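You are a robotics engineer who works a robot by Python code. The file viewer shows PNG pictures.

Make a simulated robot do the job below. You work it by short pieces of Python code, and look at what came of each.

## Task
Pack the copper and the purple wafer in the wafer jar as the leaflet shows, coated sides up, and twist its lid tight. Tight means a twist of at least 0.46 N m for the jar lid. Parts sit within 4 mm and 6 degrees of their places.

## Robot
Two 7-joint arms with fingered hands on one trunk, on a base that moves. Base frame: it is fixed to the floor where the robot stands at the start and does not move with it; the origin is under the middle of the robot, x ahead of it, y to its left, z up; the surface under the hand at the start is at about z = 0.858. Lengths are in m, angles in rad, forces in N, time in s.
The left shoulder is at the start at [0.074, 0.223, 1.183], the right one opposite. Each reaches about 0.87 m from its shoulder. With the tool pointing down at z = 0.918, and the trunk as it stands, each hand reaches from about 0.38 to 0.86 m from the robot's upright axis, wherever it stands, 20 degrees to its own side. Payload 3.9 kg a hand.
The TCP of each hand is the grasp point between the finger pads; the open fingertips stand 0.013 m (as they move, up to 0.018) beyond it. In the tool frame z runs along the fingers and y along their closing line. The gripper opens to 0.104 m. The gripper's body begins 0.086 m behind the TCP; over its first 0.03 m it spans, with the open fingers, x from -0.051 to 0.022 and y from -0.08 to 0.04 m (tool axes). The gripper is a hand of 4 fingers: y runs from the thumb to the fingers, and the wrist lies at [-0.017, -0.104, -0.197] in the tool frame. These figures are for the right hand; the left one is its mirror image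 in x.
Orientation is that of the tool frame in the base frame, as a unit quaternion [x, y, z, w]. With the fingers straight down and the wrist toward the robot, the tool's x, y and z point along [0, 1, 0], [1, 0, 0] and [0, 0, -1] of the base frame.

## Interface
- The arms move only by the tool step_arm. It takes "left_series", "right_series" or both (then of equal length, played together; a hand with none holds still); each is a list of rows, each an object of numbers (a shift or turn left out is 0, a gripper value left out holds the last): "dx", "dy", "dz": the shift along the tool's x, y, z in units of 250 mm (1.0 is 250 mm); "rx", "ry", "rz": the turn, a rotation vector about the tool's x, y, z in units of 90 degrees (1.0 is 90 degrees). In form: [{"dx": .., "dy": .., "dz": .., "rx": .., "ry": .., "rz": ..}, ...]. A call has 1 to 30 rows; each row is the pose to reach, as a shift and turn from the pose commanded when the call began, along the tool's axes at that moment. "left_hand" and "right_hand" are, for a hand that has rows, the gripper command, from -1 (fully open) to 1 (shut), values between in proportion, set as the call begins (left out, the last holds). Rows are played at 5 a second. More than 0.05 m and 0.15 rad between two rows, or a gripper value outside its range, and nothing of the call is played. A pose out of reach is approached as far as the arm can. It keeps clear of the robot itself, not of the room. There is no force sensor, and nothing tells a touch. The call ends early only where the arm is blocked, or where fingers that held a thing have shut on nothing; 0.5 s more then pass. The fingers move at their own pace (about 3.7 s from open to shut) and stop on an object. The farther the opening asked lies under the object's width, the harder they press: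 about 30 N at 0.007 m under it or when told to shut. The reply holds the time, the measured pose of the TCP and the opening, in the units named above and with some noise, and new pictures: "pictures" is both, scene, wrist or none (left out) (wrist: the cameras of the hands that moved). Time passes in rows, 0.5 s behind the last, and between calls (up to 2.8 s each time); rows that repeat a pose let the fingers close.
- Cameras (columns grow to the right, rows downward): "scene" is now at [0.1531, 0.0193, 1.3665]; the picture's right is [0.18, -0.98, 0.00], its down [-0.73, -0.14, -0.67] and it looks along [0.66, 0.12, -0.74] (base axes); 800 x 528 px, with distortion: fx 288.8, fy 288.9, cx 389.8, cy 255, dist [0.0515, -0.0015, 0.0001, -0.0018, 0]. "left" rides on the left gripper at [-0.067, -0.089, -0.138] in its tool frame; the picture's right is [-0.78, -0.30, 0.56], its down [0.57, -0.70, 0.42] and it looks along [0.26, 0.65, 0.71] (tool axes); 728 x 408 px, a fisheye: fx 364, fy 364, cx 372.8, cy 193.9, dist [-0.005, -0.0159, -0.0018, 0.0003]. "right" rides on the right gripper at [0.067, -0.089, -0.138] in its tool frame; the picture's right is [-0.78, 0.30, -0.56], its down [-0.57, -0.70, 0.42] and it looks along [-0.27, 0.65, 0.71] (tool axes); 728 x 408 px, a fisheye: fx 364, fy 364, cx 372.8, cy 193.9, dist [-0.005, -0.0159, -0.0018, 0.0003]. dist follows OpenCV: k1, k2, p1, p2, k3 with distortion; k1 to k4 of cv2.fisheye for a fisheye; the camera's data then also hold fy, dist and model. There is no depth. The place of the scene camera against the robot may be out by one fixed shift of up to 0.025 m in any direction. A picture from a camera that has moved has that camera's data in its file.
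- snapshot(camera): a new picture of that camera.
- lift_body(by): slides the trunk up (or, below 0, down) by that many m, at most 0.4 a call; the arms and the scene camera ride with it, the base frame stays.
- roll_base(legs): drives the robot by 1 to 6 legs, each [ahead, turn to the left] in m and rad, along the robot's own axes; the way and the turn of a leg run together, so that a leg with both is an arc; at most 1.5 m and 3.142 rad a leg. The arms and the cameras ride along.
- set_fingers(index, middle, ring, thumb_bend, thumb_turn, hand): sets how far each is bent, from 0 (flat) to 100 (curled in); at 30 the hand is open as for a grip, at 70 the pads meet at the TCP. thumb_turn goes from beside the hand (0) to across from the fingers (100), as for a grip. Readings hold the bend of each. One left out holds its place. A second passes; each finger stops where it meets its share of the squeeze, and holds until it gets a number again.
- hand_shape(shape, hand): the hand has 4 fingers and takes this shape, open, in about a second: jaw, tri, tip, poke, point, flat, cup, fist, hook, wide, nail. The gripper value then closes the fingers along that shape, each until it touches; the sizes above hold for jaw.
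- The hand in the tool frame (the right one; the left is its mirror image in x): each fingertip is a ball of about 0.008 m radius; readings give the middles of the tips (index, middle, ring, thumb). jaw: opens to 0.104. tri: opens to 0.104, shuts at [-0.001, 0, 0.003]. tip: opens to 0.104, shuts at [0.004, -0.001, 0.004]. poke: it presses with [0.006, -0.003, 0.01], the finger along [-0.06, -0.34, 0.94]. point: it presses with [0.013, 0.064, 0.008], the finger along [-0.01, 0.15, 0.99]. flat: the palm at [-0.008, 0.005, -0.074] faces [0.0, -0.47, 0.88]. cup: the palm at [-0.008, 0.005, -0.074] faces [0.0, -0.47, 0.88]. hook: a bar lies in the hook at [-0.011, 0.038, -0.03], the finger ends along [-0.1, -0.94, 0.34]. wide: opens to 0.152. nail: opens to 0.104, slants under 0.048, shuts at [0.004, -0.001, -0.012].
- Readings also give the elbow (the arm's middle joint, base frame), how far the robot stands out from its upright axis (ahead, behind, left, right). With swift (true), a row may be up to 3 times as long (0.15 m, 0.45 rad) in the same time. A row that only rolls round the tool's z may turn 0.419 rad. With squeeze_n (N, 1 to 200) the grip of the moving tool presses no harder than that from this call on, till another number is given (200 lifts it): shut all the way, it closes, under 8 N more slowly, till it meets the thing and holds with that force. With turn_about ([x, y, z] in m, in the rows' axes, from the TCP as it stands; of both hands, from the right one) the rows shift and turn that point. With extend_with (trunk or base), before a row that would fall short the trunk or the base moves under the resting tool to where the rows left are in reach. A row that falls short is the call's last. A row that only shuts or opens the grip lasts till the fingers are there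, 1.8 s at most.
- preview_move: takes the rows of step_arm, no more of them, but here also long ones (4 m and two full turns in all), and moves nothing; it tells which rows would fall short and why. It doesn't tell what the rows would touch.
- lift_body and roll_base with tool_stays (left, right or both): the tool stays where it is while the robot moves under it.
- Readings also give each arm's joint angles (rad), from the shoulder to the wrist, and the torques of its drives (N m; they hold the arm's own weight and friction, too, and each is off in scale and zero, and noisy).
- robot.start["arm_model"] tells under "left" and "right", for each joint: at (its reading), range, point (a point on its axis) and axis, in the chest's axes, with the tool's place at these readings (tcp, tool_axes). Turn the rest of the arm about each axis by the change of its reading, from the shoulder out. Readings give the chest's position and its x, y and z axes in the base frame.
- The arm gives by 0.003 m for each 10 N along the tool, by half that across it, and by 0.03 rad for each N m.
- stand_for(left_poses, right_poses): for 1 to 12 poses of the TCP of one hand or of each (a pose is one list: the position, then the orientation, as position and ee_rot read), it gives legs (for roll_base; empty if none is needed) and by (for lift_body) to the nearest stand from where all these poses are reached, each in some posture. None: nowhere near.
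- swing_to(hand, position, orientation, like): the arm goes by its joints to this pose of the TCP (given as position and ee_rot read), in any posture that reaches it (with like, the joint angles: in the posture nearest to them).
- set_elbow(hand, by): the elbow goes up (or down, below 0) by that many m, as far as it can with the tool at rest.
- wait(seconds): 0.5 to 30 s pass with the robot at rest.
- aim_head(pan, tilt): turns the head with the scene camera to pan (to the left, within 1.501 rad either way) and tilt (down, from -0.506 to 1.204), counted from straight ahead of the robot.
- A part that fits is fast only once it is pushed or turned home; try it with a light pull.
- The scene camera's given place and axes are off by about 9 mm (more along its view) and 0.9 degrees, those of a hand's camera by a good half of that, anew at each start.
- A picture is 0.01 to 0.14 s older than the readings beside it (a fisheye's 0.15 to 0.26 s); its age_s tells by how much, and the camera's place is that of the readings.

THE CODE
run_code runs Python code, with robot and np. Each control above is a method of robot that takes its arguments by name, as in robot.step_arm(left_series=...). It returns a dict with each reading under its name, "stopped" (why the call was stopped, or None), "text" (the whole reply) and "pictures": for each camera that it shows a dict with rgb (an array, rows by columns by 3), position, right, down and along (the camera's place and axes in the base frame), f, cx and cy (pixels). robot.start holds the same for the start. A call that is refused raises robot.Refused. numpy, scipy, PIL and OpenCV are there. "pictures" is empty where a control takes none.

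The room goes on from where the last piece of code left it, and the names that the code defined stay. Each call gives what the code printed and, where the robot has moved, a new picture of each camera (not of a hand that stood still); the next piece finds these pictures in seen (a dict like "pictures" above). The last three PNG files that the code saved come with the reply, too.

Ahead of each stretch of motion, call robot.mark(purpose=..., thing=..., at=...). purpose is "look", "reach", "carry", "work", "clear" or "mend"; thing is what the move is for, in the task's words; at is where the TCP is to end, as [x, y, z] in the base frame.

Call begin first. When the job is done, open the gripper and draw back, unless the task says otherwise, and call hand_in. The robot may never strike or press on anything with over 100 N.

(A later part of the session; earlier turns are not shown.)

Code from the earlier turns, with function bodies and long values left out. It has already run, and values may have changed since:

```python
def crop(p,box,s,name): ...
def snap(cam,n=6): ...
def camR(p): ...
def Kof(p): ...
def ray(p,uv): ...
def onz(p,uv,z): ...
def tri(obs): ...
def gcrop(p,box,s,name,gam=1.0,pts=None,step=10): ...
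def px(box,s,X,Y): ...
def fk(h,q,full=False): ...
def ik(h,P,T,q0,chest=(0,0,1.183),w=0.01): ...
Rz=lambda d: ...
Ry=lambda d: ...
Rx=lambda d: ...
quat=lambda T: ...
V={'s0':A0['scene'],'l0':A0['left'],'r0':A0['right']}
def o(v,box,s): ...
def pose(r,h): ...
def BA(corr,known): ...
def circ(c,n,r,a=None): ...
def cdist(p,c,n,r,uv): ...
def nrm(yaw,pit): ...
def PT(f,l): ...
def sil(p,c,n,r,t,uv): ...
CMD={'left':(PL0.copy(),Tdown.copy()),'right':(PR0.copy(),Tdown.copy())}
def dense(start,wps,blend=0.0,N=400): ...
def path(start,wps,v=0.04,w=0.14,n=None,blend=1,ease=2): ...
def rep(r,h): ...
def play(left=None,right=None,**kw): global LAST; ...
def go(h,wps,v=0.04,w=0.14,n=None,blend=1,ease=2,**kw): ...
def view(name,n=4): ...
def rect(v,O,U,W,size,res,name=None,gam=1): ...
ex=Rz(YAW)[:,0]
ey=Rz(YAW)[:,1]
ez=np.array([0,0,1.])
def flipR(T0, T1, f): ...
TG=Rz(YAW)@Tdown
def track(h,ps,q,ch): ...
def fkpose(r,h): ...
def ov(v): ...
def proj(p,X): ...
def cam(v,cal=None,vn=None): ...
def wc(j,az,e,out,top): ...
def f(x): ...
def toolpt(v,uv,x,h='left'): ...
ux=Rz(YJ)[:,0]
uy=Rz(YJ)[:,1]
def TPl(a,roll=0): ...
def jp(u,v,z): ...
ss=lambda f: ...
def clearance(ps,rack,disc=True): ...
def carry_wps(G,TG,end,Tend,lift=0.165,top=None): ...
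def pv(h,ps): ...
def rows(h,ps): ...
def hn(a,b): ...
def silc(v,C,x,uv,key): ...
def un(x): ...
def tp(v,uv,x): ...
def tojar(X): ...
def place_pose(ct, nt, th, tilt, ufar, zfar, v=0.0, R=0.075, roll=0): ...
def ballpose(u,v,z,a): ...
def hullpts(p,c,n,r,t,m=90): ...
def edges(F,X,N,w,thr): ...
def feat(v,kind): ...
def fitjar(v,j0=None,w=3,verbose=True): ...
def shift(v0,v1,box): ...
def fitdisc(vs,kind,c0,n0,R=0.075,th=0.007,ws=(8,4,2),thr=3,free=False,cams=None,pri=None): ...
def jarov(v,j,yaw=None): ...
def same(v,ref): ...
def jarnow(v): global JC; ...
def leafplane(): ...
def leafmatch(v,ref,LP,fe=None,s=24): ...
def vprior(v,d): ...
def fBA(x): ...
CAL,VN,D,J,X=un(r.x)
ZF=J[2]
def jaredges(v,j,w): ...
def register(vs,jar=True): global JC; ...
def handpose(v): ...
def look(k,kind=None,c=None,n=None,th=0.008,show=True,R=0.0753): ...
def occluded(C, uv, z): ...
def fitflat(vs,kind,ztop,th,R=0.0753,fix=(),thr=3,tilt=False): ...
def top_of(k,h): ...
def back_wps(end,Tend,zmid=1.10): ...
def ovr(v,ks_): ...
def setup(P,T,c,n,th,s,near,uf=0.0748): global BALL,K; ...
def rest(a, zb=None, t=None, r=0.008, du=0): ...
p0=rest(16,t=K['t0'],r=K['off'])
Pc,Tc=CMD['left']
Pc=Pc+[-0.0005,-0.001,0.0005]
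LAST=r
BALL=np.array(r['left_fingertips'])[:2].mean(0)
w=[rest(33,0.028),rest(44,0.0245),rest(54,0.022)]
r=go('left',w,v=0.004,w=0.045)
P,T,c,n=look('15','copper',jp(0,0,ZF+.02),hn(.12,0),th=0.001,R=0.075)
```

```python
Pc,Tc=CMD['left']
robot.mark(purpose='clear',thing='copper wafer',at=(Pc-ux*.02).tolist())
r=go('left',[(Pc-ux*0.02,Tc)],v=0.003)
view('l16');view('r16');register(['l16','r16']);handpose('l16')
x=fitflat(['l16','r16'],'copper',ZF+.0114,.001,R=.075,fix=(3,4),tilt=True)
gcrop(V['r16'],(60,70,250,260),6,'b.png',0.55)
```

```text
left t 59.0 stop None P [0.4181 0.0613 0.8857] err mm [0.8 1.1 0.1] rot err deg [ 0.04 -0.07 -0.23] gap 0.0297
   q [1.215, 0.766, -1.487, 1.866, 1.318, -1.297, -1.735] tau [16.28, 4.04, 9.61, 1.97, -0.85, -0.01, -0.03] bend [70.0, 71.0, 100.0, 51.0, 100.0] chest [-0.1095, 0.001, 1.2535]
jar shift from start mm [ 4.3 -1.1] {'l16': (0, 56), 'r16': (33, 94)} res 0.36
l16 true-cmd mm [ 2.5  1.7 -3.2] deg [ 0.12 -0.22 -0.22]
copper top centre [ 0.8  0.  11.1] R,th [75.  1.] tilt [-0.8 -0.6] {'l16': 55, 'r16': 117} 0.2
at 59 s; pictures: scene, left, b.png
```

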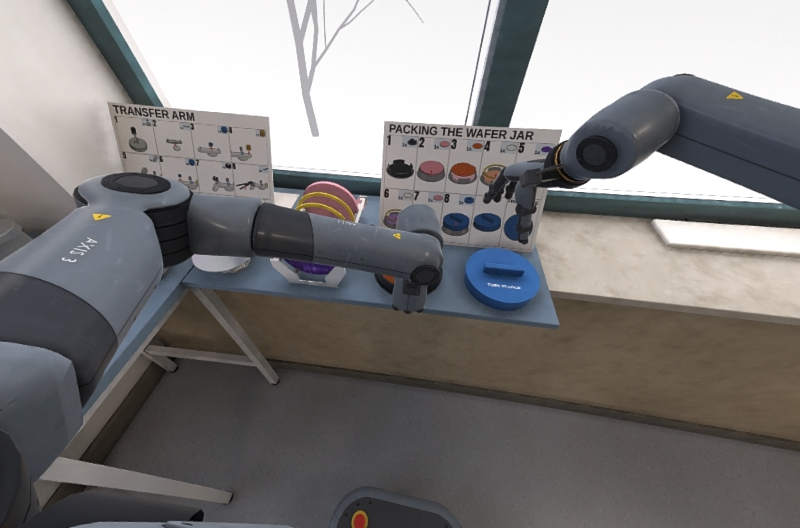

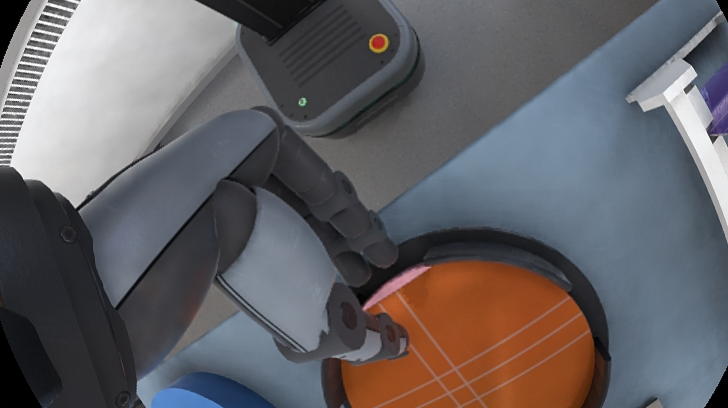

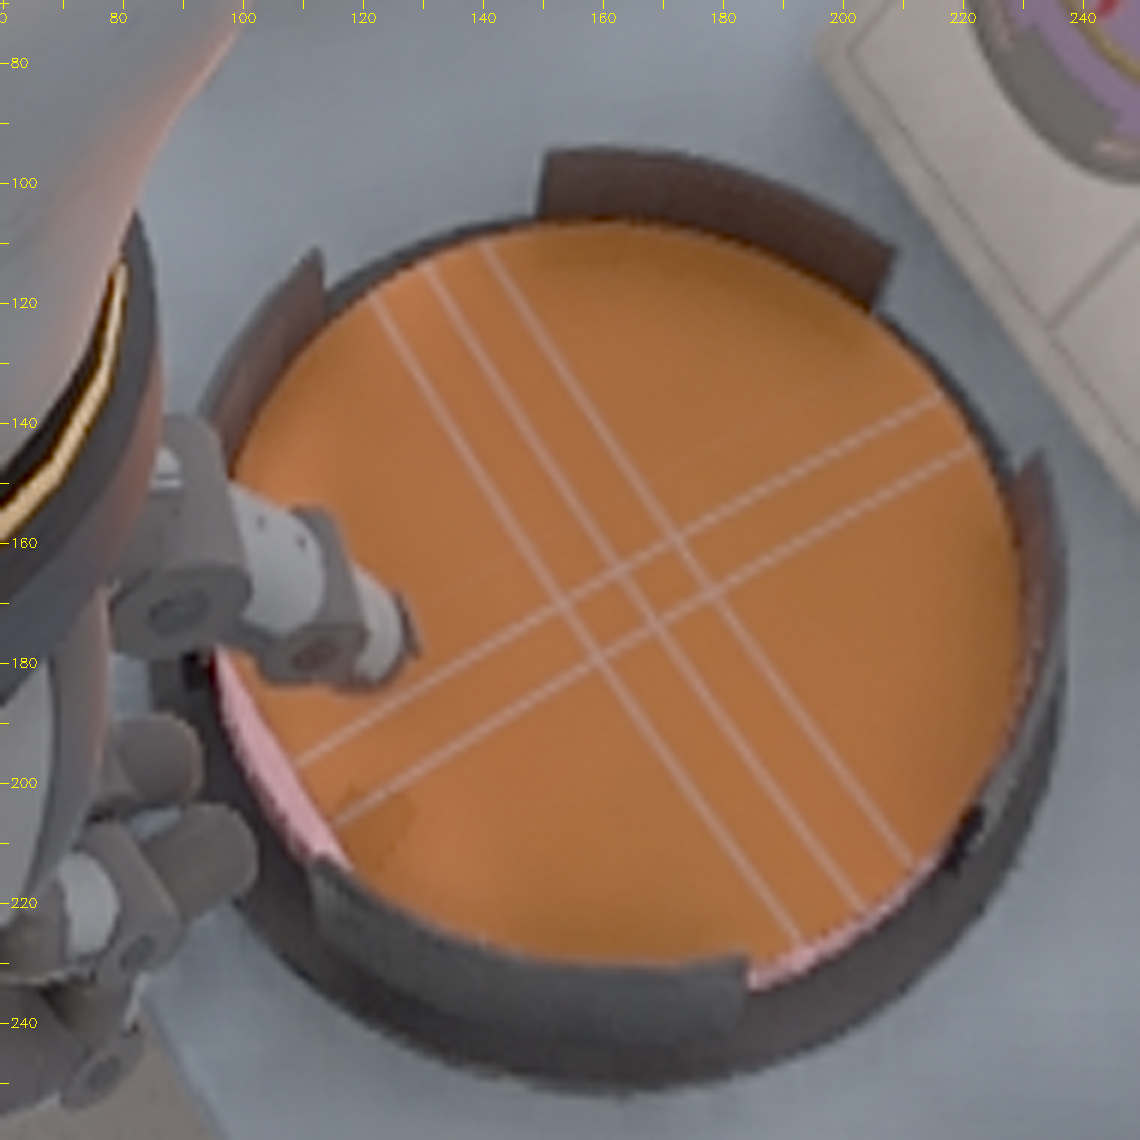

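```python
def onplane(v,uv,c,n):
    C=cam(v); d=ray(C,uv); return C['position']+d*(((c-C['position'])@n)/(d@n))[:,None]
L9=o('l9',(290,130),4)
for k,pts in(('ring1',[(500,307),(600,266),(700,250),(800,269),(845,350)]),('ring2',[(350,156),(450,112),(550,93),(650,101),(730,155)])):
    n_=nrm(*D[k][3:5]); X=onplane('l9',PT(L9,pts)[1],D[k][:3]-n_*.0015,n_); print(k,np.linalg.norm(X-D[k][:3],axis=1))
CMD['left']=(CMD['left'][0]+[0.001,0.001,0.0],CMD['left'][1])
Gr=top_of('ring1',0.072)-ey*0.002+ez*0.0038+ex*0.0025; print(Gr)
robot.mark(purpose='reach',thing='yellow ring',at=Gr.tolist())
ps=path(CMD['left'],back_wps(Gr+[0,0,0.03],TG),v=0.035,w=0.14); print(len(ps),clearance(ps,['pad1','ring2','ring1','purple'],disc=False))
r=play(left=ps,left_hand=0.55); print(r['left_fingertips'])
view('l17');view('r17');view('s17'); register(['l17','r17','s17']); P,T=handpose('l17')
fitflat(['l17','r17','s17'],'copper',ZF+.0114,.001,R=.075,fix=(4,))
gcrop(V['l17'],(290,130,620,408),4,'a.png',0.6,ovr('l17',['purple','ring1','ring2']))
```

```text
ring1 [0.0667 0.0686 0.069  0.0684 0.0652]
ring2 [0.0682 0.068  0.0672 0.0667 0.0662]
[0.5349 0.2902 1.0195]
25 {'pad1': 0.075, 'ring2': 0.036, 'ring1': 0.035, 'purple': 0.064, 'leaflet': 0.187, 'leaflet2': 0.189, 'rails': 0.124, 'jar': 0.022, 'right': 0.146}
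left t 64.3 stop None P [0.5353 0.2909 1.0496] err mm [0.4 0.7 0.1] rot err deg [-0.33  0.16  0.19] gap 0.024
   q [0.974, 1.363, -1.03, 1.892, 1.019, -1.031, 0.955] tau [14.98, 7.25, 11.1, 0.62, -1.28, 0.53, 0.0] bend [61.0, 61.0, 95.0, 61.0, 100.0] chest [-0.1079, 0.0006, 1.252]
[[-0.009, 0.0195, 0.0037], [0.0109, 0.0197, 0.0048], [0.0298, -0.0074, -0.054], [0.0013, -0.0221, 0.0029]]
jar shift from start mm [ 4.5 -0.5] {'l17': (24, 75), 'r17': (33, 113), 's17': (28, 105)} res 0.25
l17 true-cmd mm [-0.2 -1.1  0.1] deg [-0.04  0.43 -0.61]
copper top centre [ 1.1  0.  11.5] R,th [75.1  1. ] tilt [ 0. -0.] {'l17': 70, 'r17': 126, 's17': 102} 0.11
at 64 s; pictures: scene, left, a.png
```

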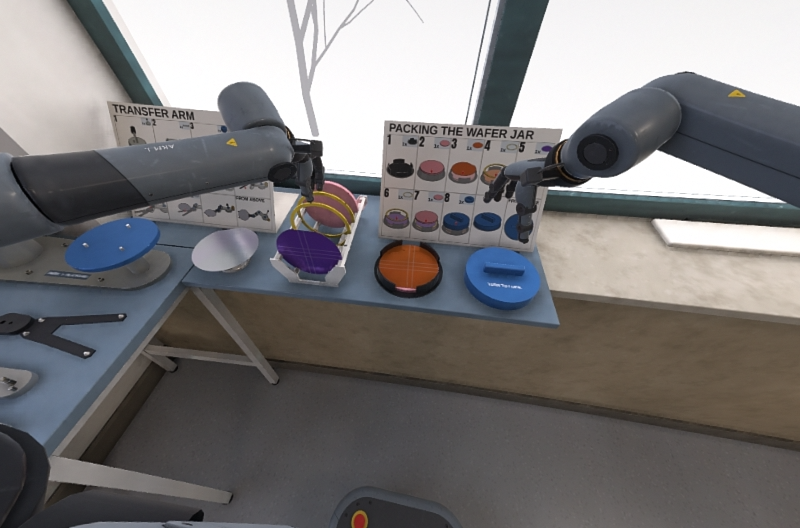

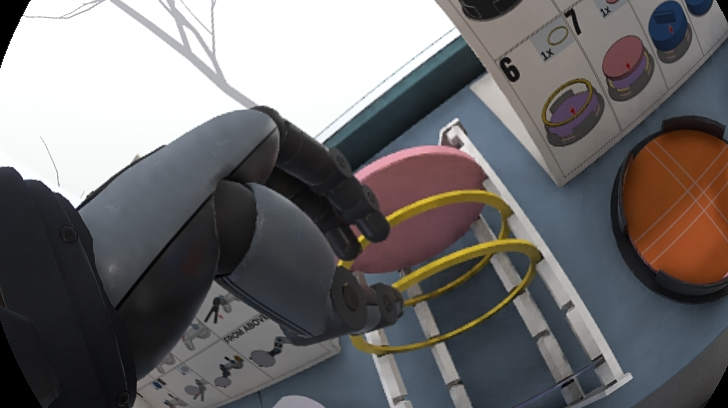

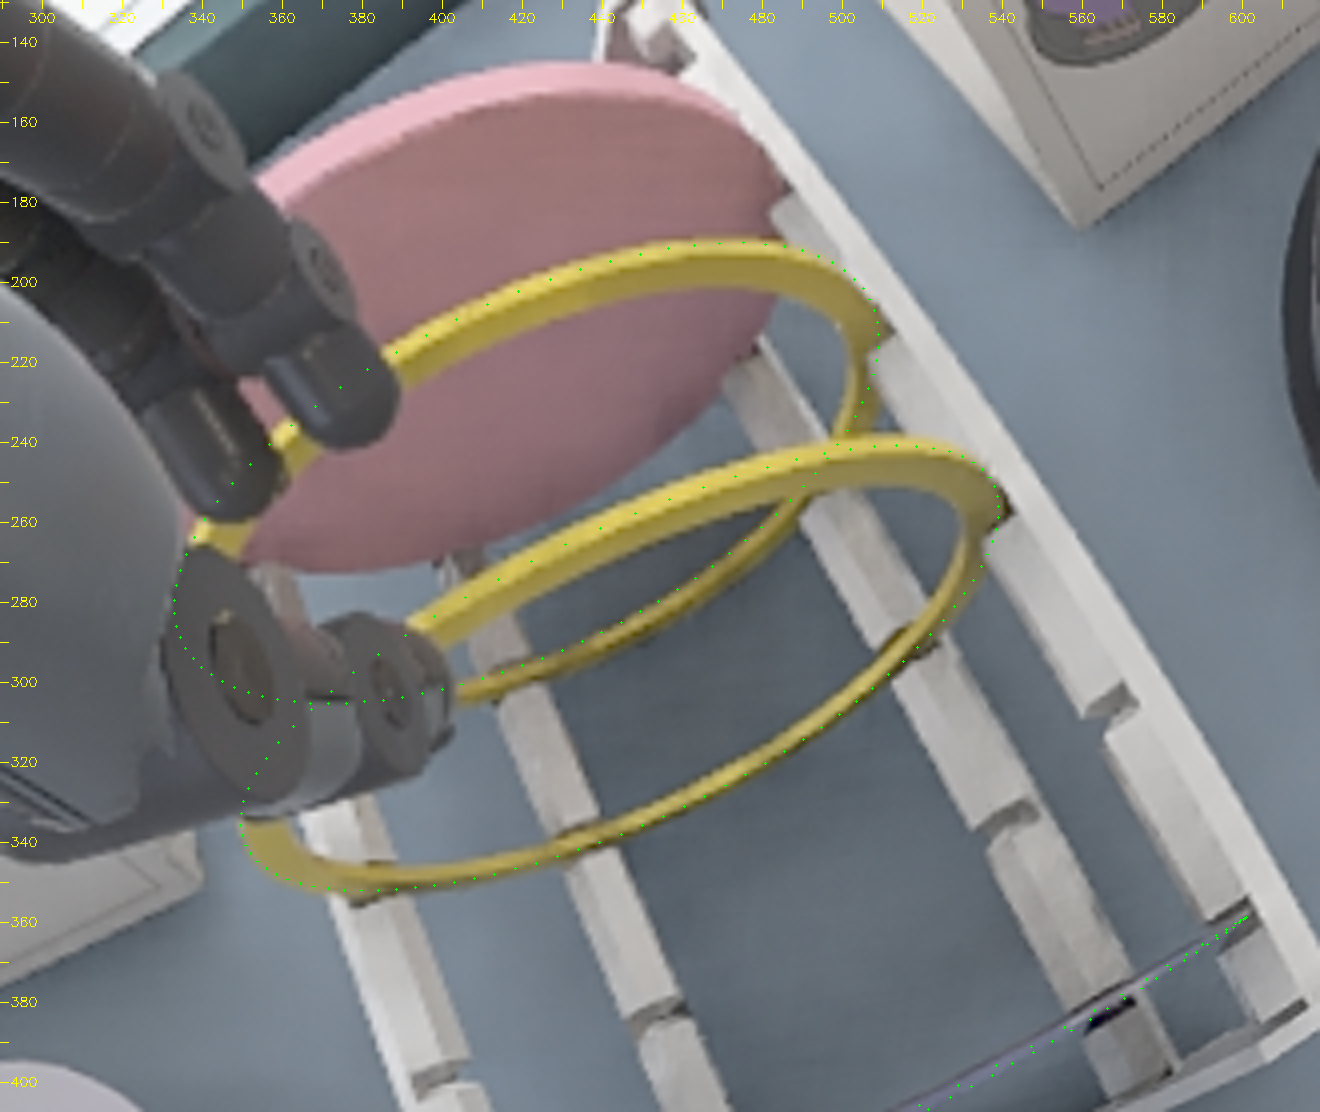

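```python
G=np.array([0.5349,0.2908,1.0183])
r=go('left',[(G,TG)],v=0.015)
r=play(left=[CMD['left']]*2,left_hand=1,squeeze_n=6)
print(r['left_fingertips'])
view('l18'); gcrop(V['l18'],(290,150,600,408),4,'a.png',0.6)
tips=np.array(r['left_fingertips']); print(tips[:2,1].mean()-tips[3,1])
```

```text
left t 65.5 stop None P [0.5351 0.2912 1.019 ] err mm [0.2 0.4 0.7] rot err deg [-0.25  0.24  0.03] gap 0.024
   q [0.925, 1.333, -1.052, 1.876, 0.949, -0.988, 0.983] tau [15.13, 7.48, 11.08, 0.52, -1.28, 0.63, 0.0] bend [61.0, 61.0, 95.0, 61.0, 100.0] chest [-0.1079, 0.0006, 1.252]
left t 67.2 stop None P [0.5345 0.2913 1.0182] err mm [-0.4  0.5 -0.1] rot err deg [-0.25  0.24  0.03] gap 0.0
   q [0.923, 1.337, -1.052, 1.88, 0.948, -0.986, 0.984] tau [15.42, 7.76, 11.45, 0.6, -1.47, 0.77, 0.01] bend [70.0, 70.0, 97.0, 70.0, 100.0] chest [-0.1083, 0.0006, 1.252]
[[-0.0065, 0.0073, 0.0039], [0.0107, 0.0085, 0.0045], [0.0297, -0.007, -0.0572], [-0.0011, -0.0084, 0.0033]]
0.016300000000000002
at 67 s; pictures: scene, left, a.png
```

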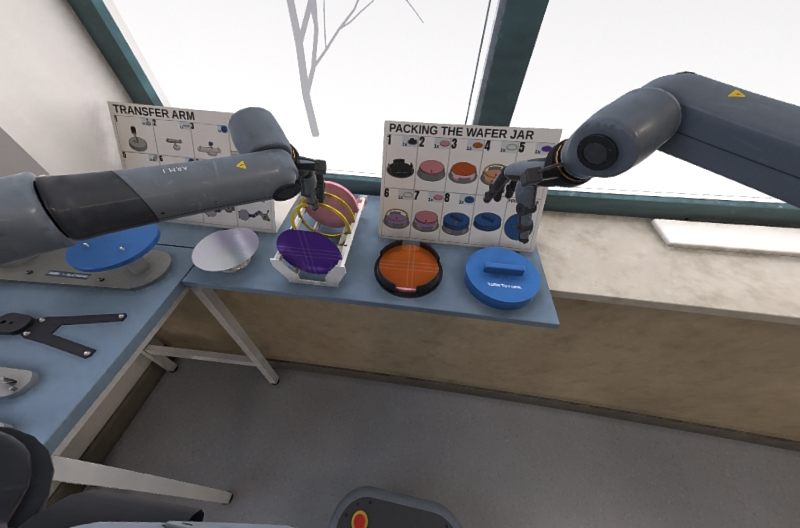

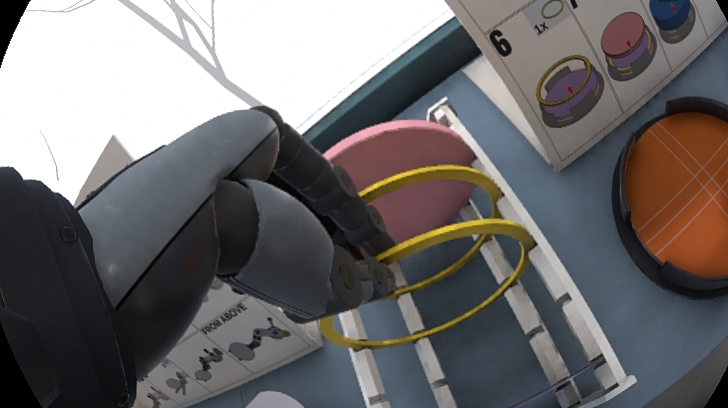

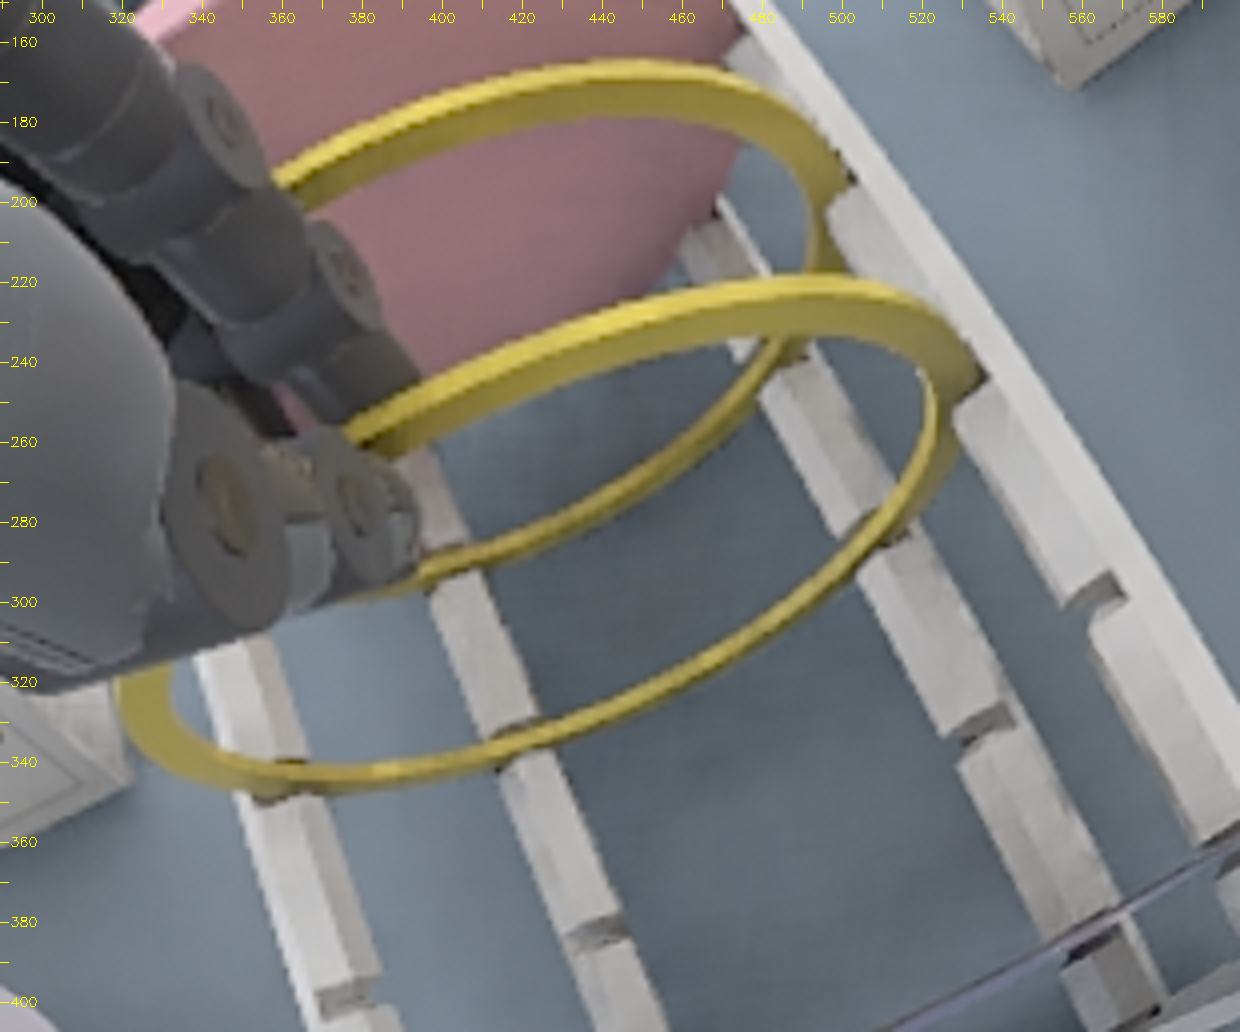

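```python
robot.mark(purpose='carry',thing='yellow ring',at=jp(-.072,0,.895).tolist())
r=go('left',[(G+[0,0,0.165],TG)],v=0.024,ease=4)
print(r['left_fingertips'])
view('l19'); gcrop(V['l19'],(290,150,600,408),4,'a.png',0.6)
```

```text
left t 69.8 stop None P [0.5363 0.29   1.1846] err mm [ 1.4 -0.8  1.3] rot err deg [-0.25  0.24  0.03] gap 0.0
   q [1.203, 1.401, -0.932, 1.854, 1.267, -1.257, 0.827] tau [15.67, 6.12, 11.09, -0.98, -1.3, 0.62, 0.02] bend [70.0, 70.0, 100.0, 70.0, 100.0] chest [-0.1083, -0.0005, 1.2527]
[[-0.0065, 0.0073, 0.0039], [0.0102, 0.0078, 0.0029], [0.0295, -0.0047, -0.0626], [-0.0011, -0.0084, 0.0033]]
at 70 s; pictures: scene, left, a.png
```

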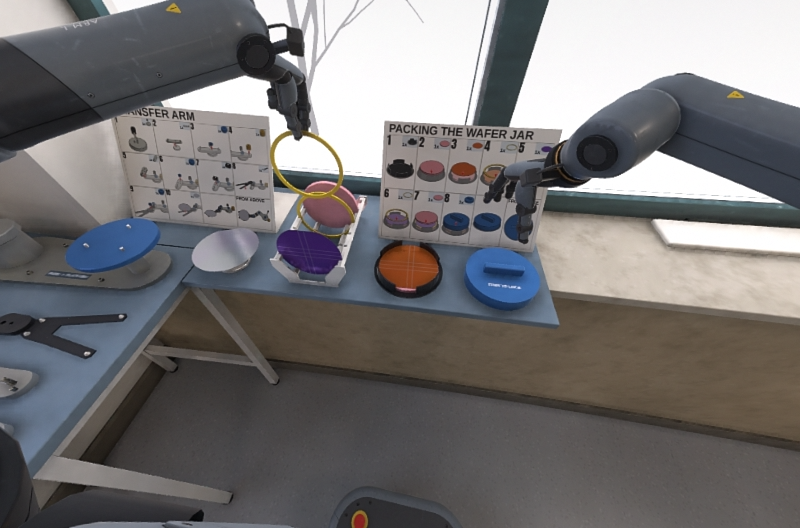

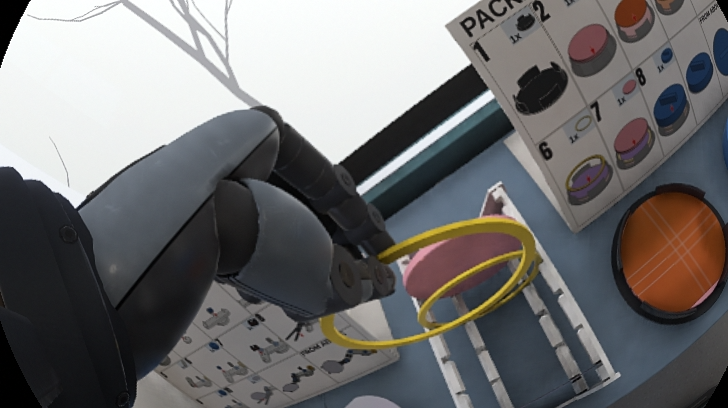

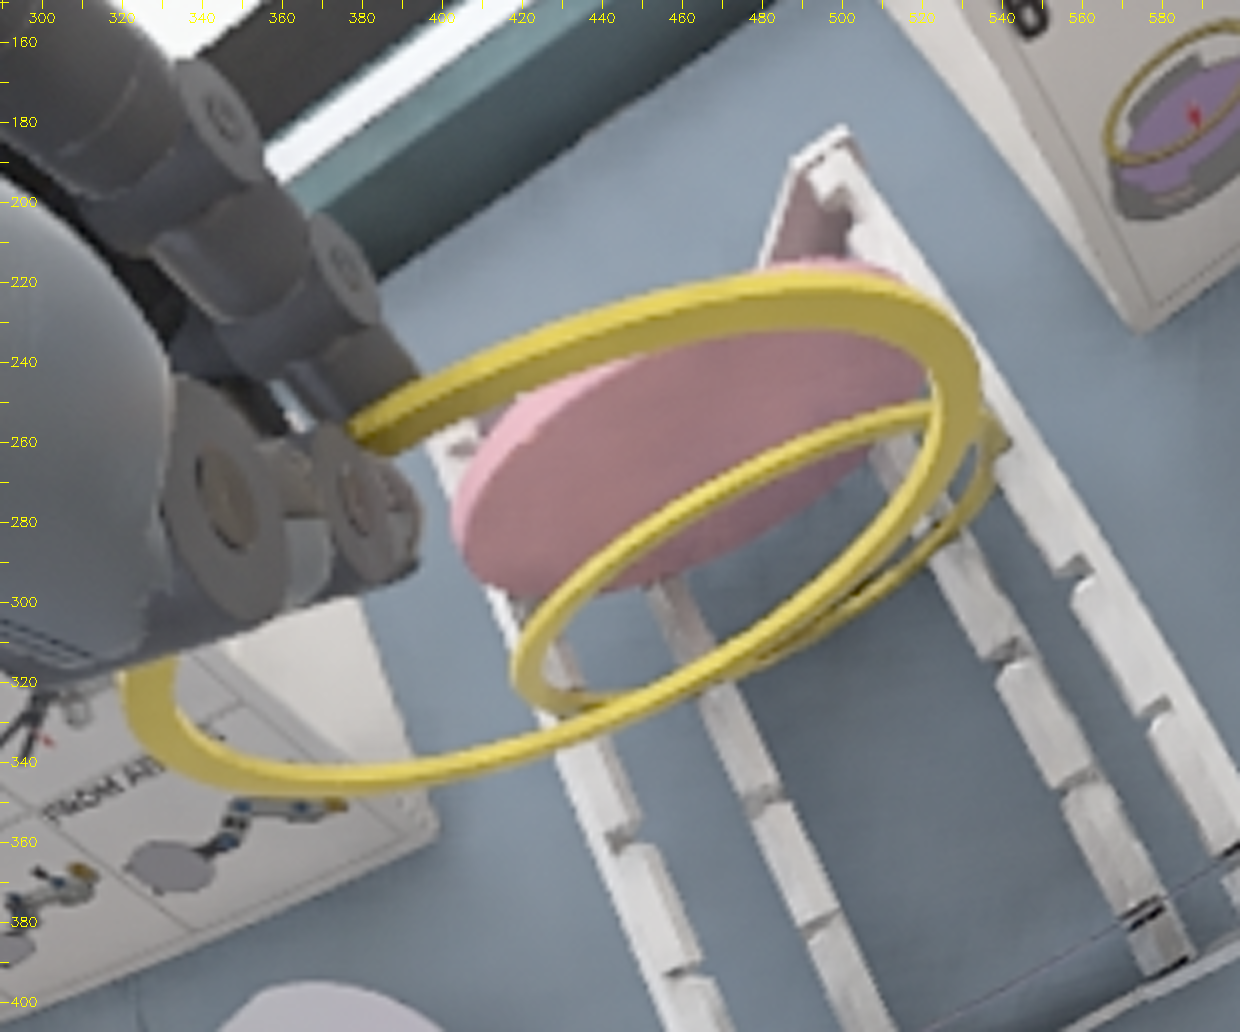

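```python
def feat(v,kind):
    a=V[v]['rgbf']; R_,G_,B_=a[...,0],a[...,1],a[...,2]
    if kind=='yellow': return np.maximum(0,G_-B_-0.8*np.maximum(0,R_-G_))
    if kind=='purple': return np.maximum(0,np.minimum(B_-G_,3*(R_-G_)))
    if kind=='pink2': return np.maximum(0,R_-G_-1.2*abs(B_-G_-0.2*(R_-G_)))
    return {'pink':R_-G_,'dark':-B_,'copper':R_-B_,'blue':B_-R_,'red':R_}[kind]
H=jp(-0.073,-0.001,0.935)
w=carry_wps(G,TG,H,TPl(13),lift=0.165,top=(0.44,0.08,1.03))[2:]
ps=path(CMD['left'],w,v=0.032,w=0.13); print(len(ps),clearance(ps,['pad1','ring2','purple']))
r=play(left=ps); print(r['left_fingertips'])
P,T=CMD['left']
P,T,c,n=look('20','yellow',P+T@[0,0,.075],T@[0,-1,0],th=0.003,R=0.075)
```

```text
30 {'pad1': 0.079, 'ring2': 0.044, 'purple': 0.052, 'leaflet': 0.054, 'leaflet2': 0.184, 'rails': 0.064, 'jar': 0.017, 'right': 0.112}
left t 76.4 stop None P [0.4338 0.0605 0.934 ] err mm [-0.3  0.3 -1. ] rot err deg [-0.18  0.26 -0.16] gap 0.0
   q [1.253, 0.82, -1.813, 2.115, 0.37, -1.292, -1.141] tau [14.96, 3.84, 8.83, 2.87, -1.13, -0.15, -0.16] bend [70.0, 70.0, 100.0, 70.0, 100.0] chest [-0.1082, -0.0004, 1.2527]
[[-0.0065, 0.0073, 0.0039], [0.0115, 0.0066, 0.0034], [0.0298, -0.0038, -0.0641], [-0.0011, -0.0084, 0.0033]]
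jar shift from start mm [ 4.5 -0.6] {'l20': (21, 68), 'r20': (33, 80)} res 0.33
l20 true-cmd mm [-2.   0.9 -0.9] deg [-0.03  0.51  0.17]
  tips [[-73.0, 6.6, 67.8], [-73.2, -11.4, 68.6], [-69.9, 1.2, 83.2]]
['l20', 'r20'] c [-1.9 -2.4 54.6] tilt,roll [15.5  1.3] R,th [0.075 0.003] {'l20': 76, 'r20': 86} 0.26
  in tool [0.0026 0.0036 0.076 ] [-0.0213 -0.9991  0.0355]
at 76 s; pictures: scene, left, a.png, b.png
```

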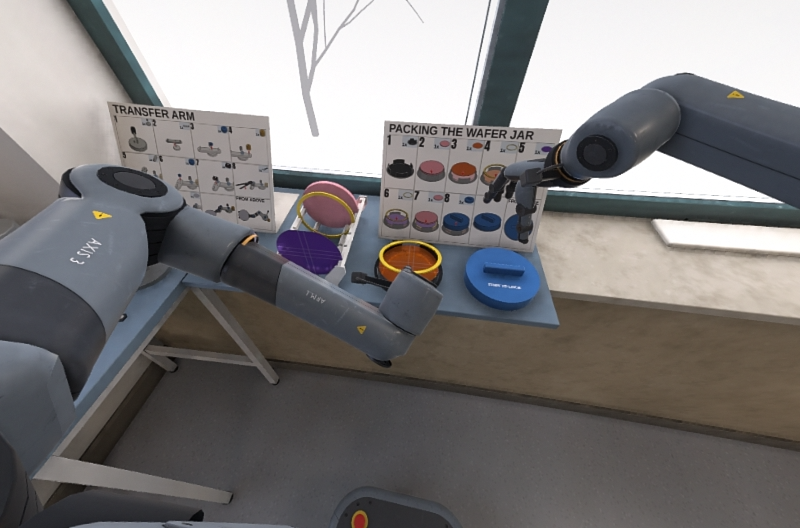

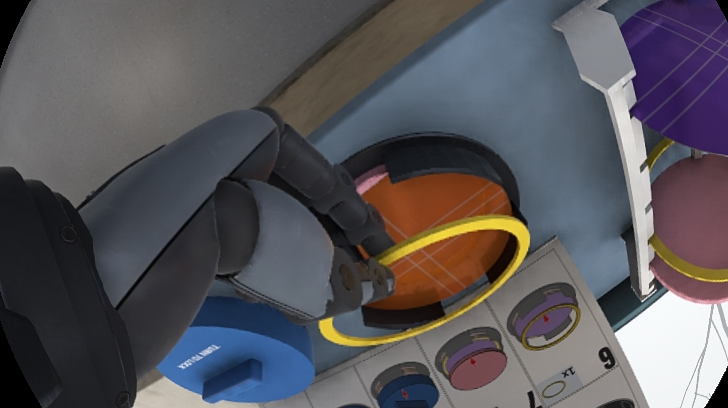

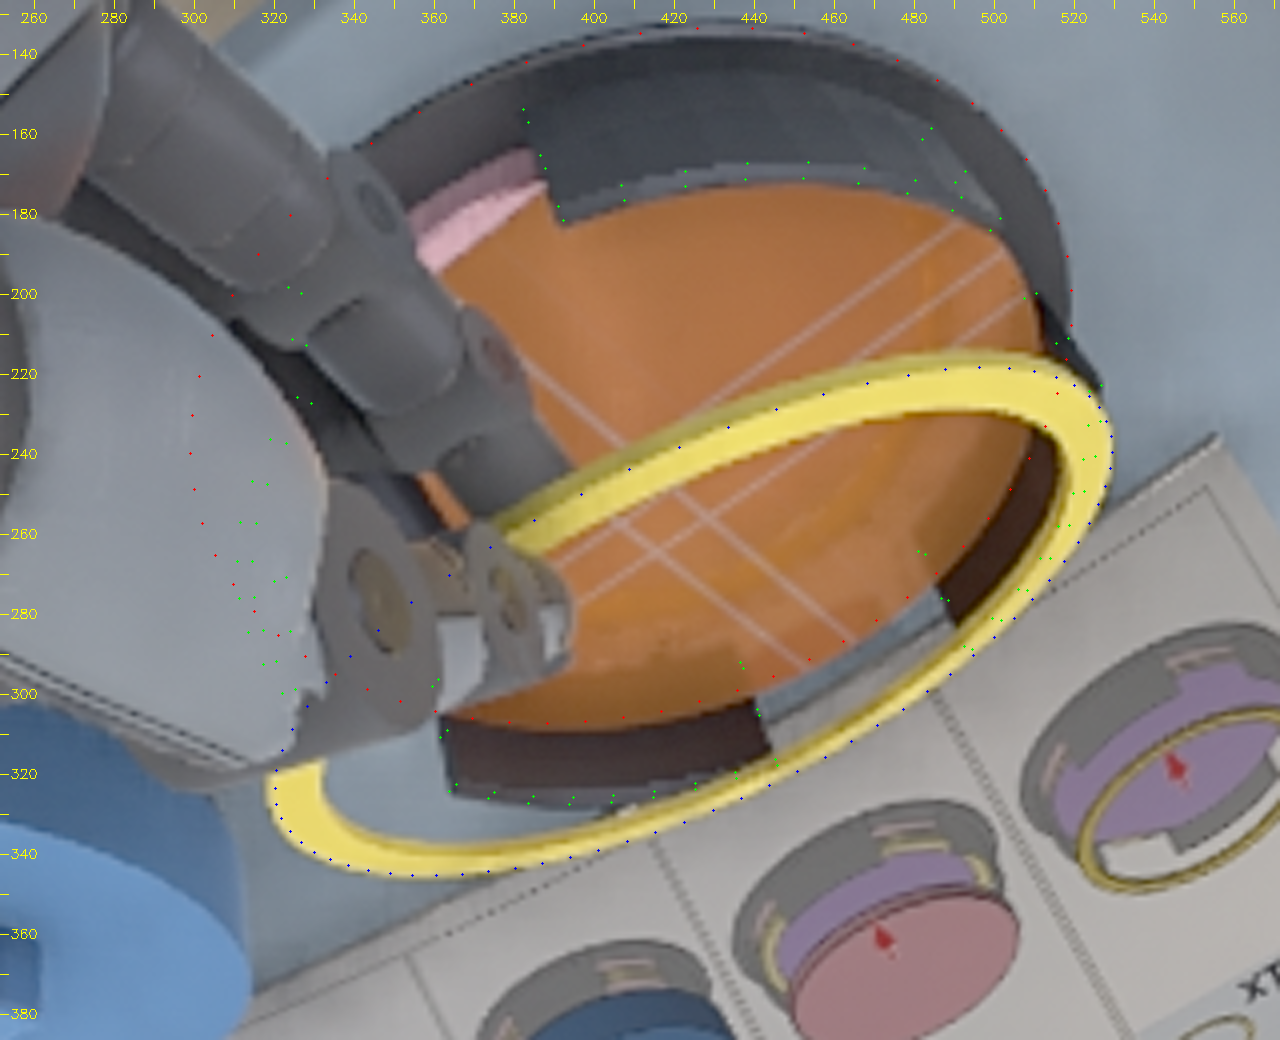

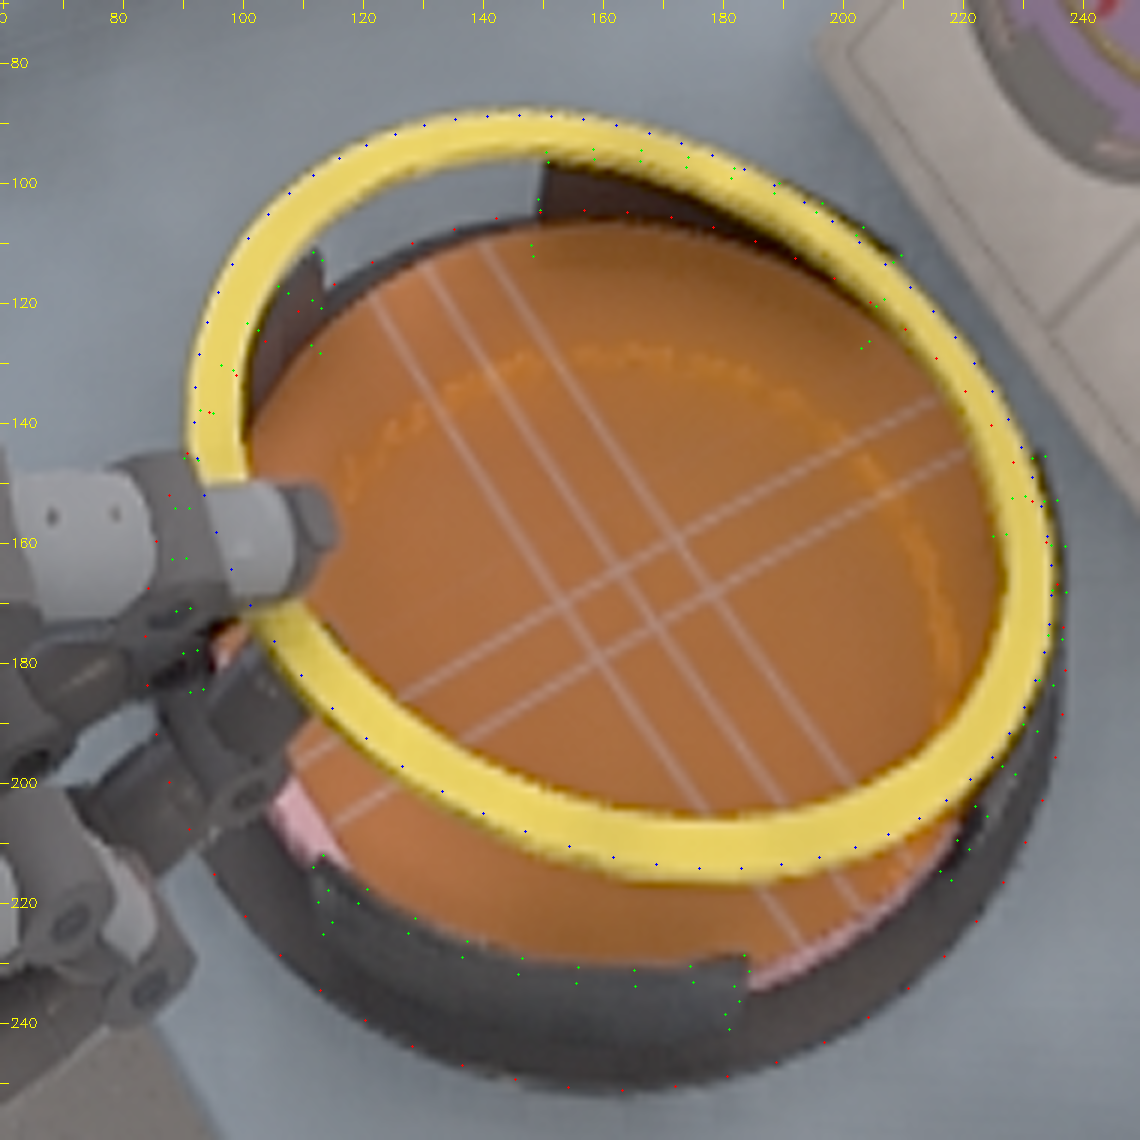

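```python
setup(P,T,c,n,0.003,0.0115,0.075,uf=0.0745)
p0=rest(K['a0']-1,t=K['t0']-1,r=K['off'])
r=go('left',[(p0[0]+[-0.002,0,0.017],p0[1]),(p0[0]+[0,0,0.001],p0[1])],v=0.005,w=0.03); print(r['left_fingertips'])
P,T,c,n=look('21','yellow',jp(0.002,0,ZF+.032),hn(.26,0.03),th=0.003,R=0.0753)
```

```text
{'l0': 0.1472, 'L': 0.15, 'a0': 13.5109, 't0': 15.5364, 's': 0.0115, 'uf': 0.0745, 'off': 0.0045, 'vb': 0.0001}
  a 13 tilt 14.5 ball u -69.1 z 44.1
left t 78.0 stop None P [0.4383 0.0641 0.912 ] err mm [2.5 0.3 1. ] rot err deg [-0.06 -0.4  -0.18] gap 0.0
   q [1.216, 0.792, -1.843, 2.053, 0.3, -1.269, -1.117] tau [14.1, 2.98, 8.43, 2.61, -1.26, -0.16, -0.08] bend [70.0, 70.0, 100.0, 70.0, 100.0] chest [-0.1081, -0.0004, 1.2527]
[[-0.0065, 0.0073, 0.0039], [0.0115, 0.0066, 0.0034], [0.0298, -0.0038, -0.0641], [-0.0011, -0.0084, 0.0033]]
jar shift from start mm [ 4.6 -0.7] {'l21': (16, 57), 'r21': (33, 84)} res 0.38
l21 true-cmd mm [ 2.5 -0.   1. ] deg [ 0.07 -0.3   0.05]
  tips [[-66.4, 9.0, 45.8], [-66.8, -9.0, 46.6], [-63.7, 3.6, 61.3]]
['l21', 'r21'] c [ 2.   0.3 35. ] tilt,roll [14.5  1.1] R,th [0.0753 0.003 ] {'l21': 76, 'r21': 86} 0.17
  in tool [0.0023 0.0033 0.0731] [-0.0207 -0.999   0.0392]
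at 78 s; pictures: scene, left, a.png, b.png
```

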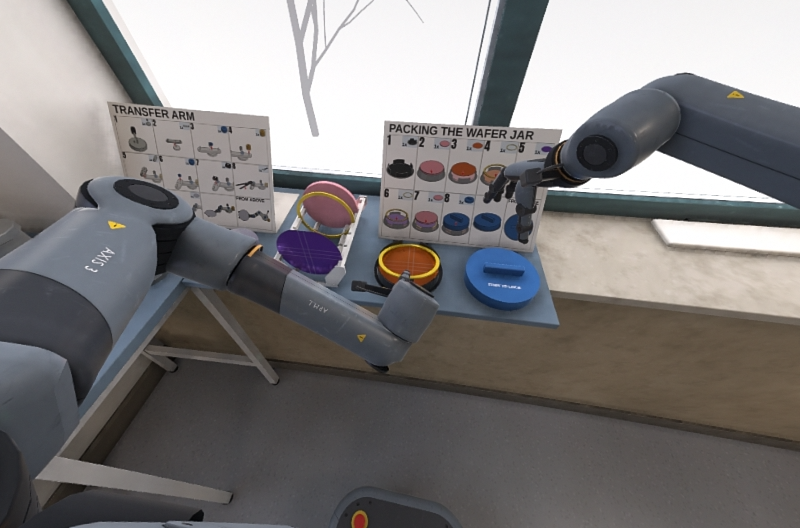

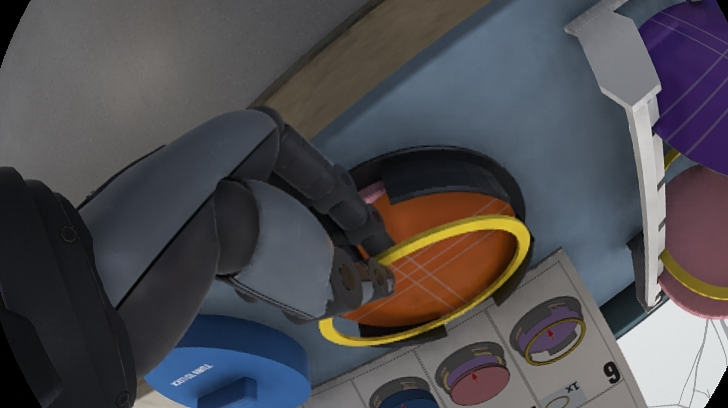

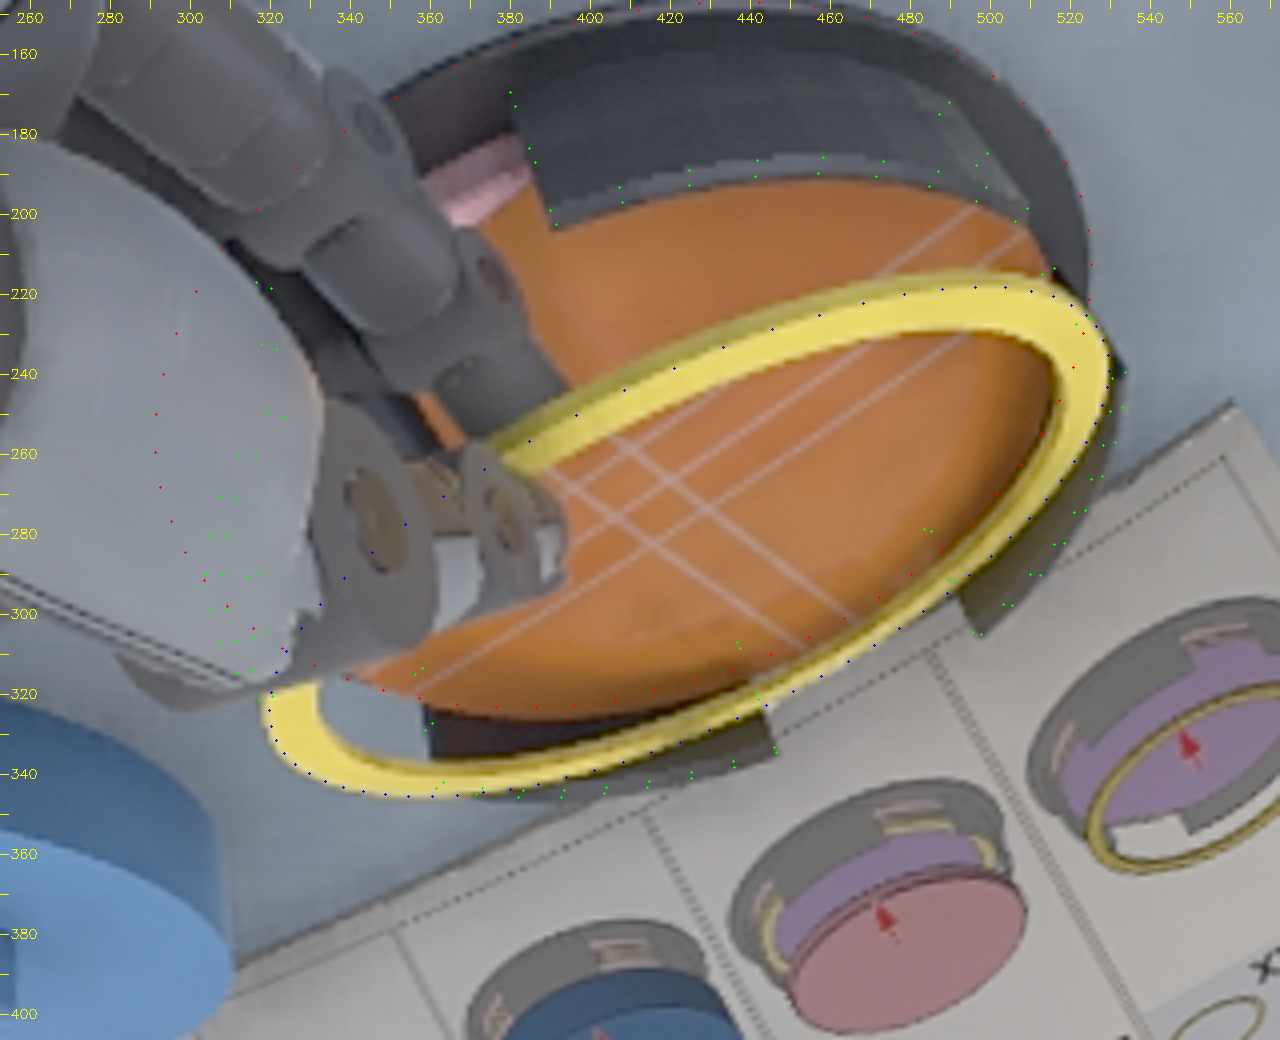

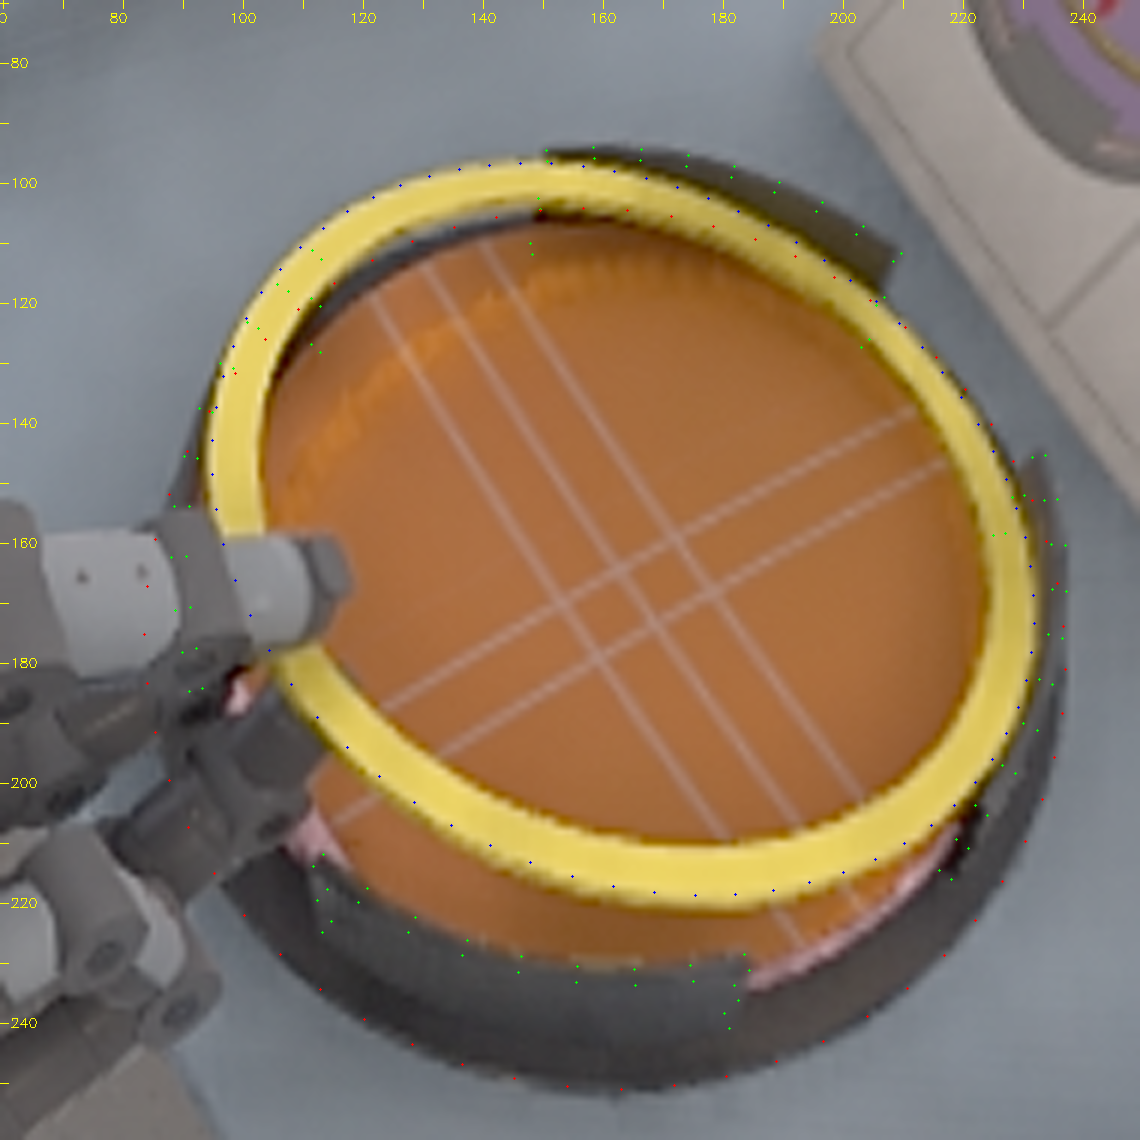

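```python
Pc,Tc=CMD['left']; Pc=Pc+[0.0013,0,0.001]
setup(Pc,Tc,c,n,0.003,0.0115,0.075,uf=0.0748); K['vb']=-0.0002
r=go('left',[rest(K['a0'],t=K['t0'],r=K['off'])],v=0.004)
r=robot.set_fingers(thumb_bend=50,hand='left'); LAST=r; print(r['left_fingertips'],r['left_bend'])
BALL=np.array(r['left_fingertips'])[:2].mean(0); print(tojar(CMD['left'][0]+CMD['left'][1]@BALL))
w=[rest(24,0.036),rest(38,0.028),rest(54,0.0215)]
r=go('left',w,v=0.005,w=0.055); print(r['left_fingertips'])
P,T,c,n=look('22','yellow',jp(0,0,ZF+.022),hn(.12,0),th=0.003,R=0.0753)
```

```text
{'l0': 0.1454, 'L': 0.15, 'a0': 12.5109, 't0': 14.4529, 's': 0.0115, 'uf': 0.0748, 'off': 0.0052, 'vb': -0.0002}
  a 13 tilt 14.5 ball u -67.3 z 42.8
left t 78.8 stop None P [0.4388 0.063  0.9086] err mm [ 1.1 -0.5 -0. ] rot err deg [-0.01 -0.45 -0.24] gap 0.0001
   q [1.211, 0.787, -1.847, 2.044, 0.295, -1.265, -1.115] tau [14.16, 3.02, 8.46, 2.55, -1.21, -0.19, -0.12] bend [70.0, 70.0, 100.0, 70.0, 100.0] chest [-0.1082, -0.0005, 1.2527]
[[-0.0065, 0.0073, 0.0039], [0.0115, 0.0066, 0.0034], [0.0298, -0.0038, -0.0641], [0.0022, -0.0239, 0.0042]] [70.0, 70.0, 100.0, 67.0, 100.0]
[-67.322   -0.2     42.7706]
  a 24 tilt 12.7 ball u -70.7 z 36.0
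  a 38 tilt 9.4 ball u -74.2 z 28.0
  a 54 tilt 6.6 ball u -77.3 z 21.5
left t 83.6 stop None P [0.4338 0.0635 0.8873] err mm [0.6 0.1 0.5] rot err deg [-0.06 -0.44 -0.43] gap 0.0306
   q [1.332, 0.763, -1.599, 1.82, 1.403, -1.199, -1.759] tau [17.42, 3.82, 9.96, 0.66, -0.71, -0.04, -0.11] bend [70.0, 70.0, 100.0, 51.0, 100.0] chest [-0.1082, -0.0005, 1.2527]
[[-0.0065, 0.0073, 0.0039], [0.0115, 0.0066, 0.0034], [0.0298, -0.0038, -0.0641], [0.0047, -0.0372, 0.0026]]
jar shift from start mm [ 4.6 -1. ] {'l22': (0, 57), 'r22': (33, 87)} res 0.41
l22 true-cmd mm [ 1.2 -0.   1.8] deg [-0.35 -0.43 -0.33]
  tips [[-76.2, 9.0, 22.8], [-76.1, -9.0, 23.8], [-41.3, -2.2, 50.4]]
['l22', 'r22'] c [ 1.2 -0.2 22.4] tilt,roll [6.8 1.1] R,th [0.0753 0.003 ] {'l22': 50, 'r22': 82} 0.19
  in tool [ 0.0022 -0.0547  0.0503] [-0.0128 -0.6851 -0.7283]
at 84 s; pictures: scene, left, a.png, b.png
```

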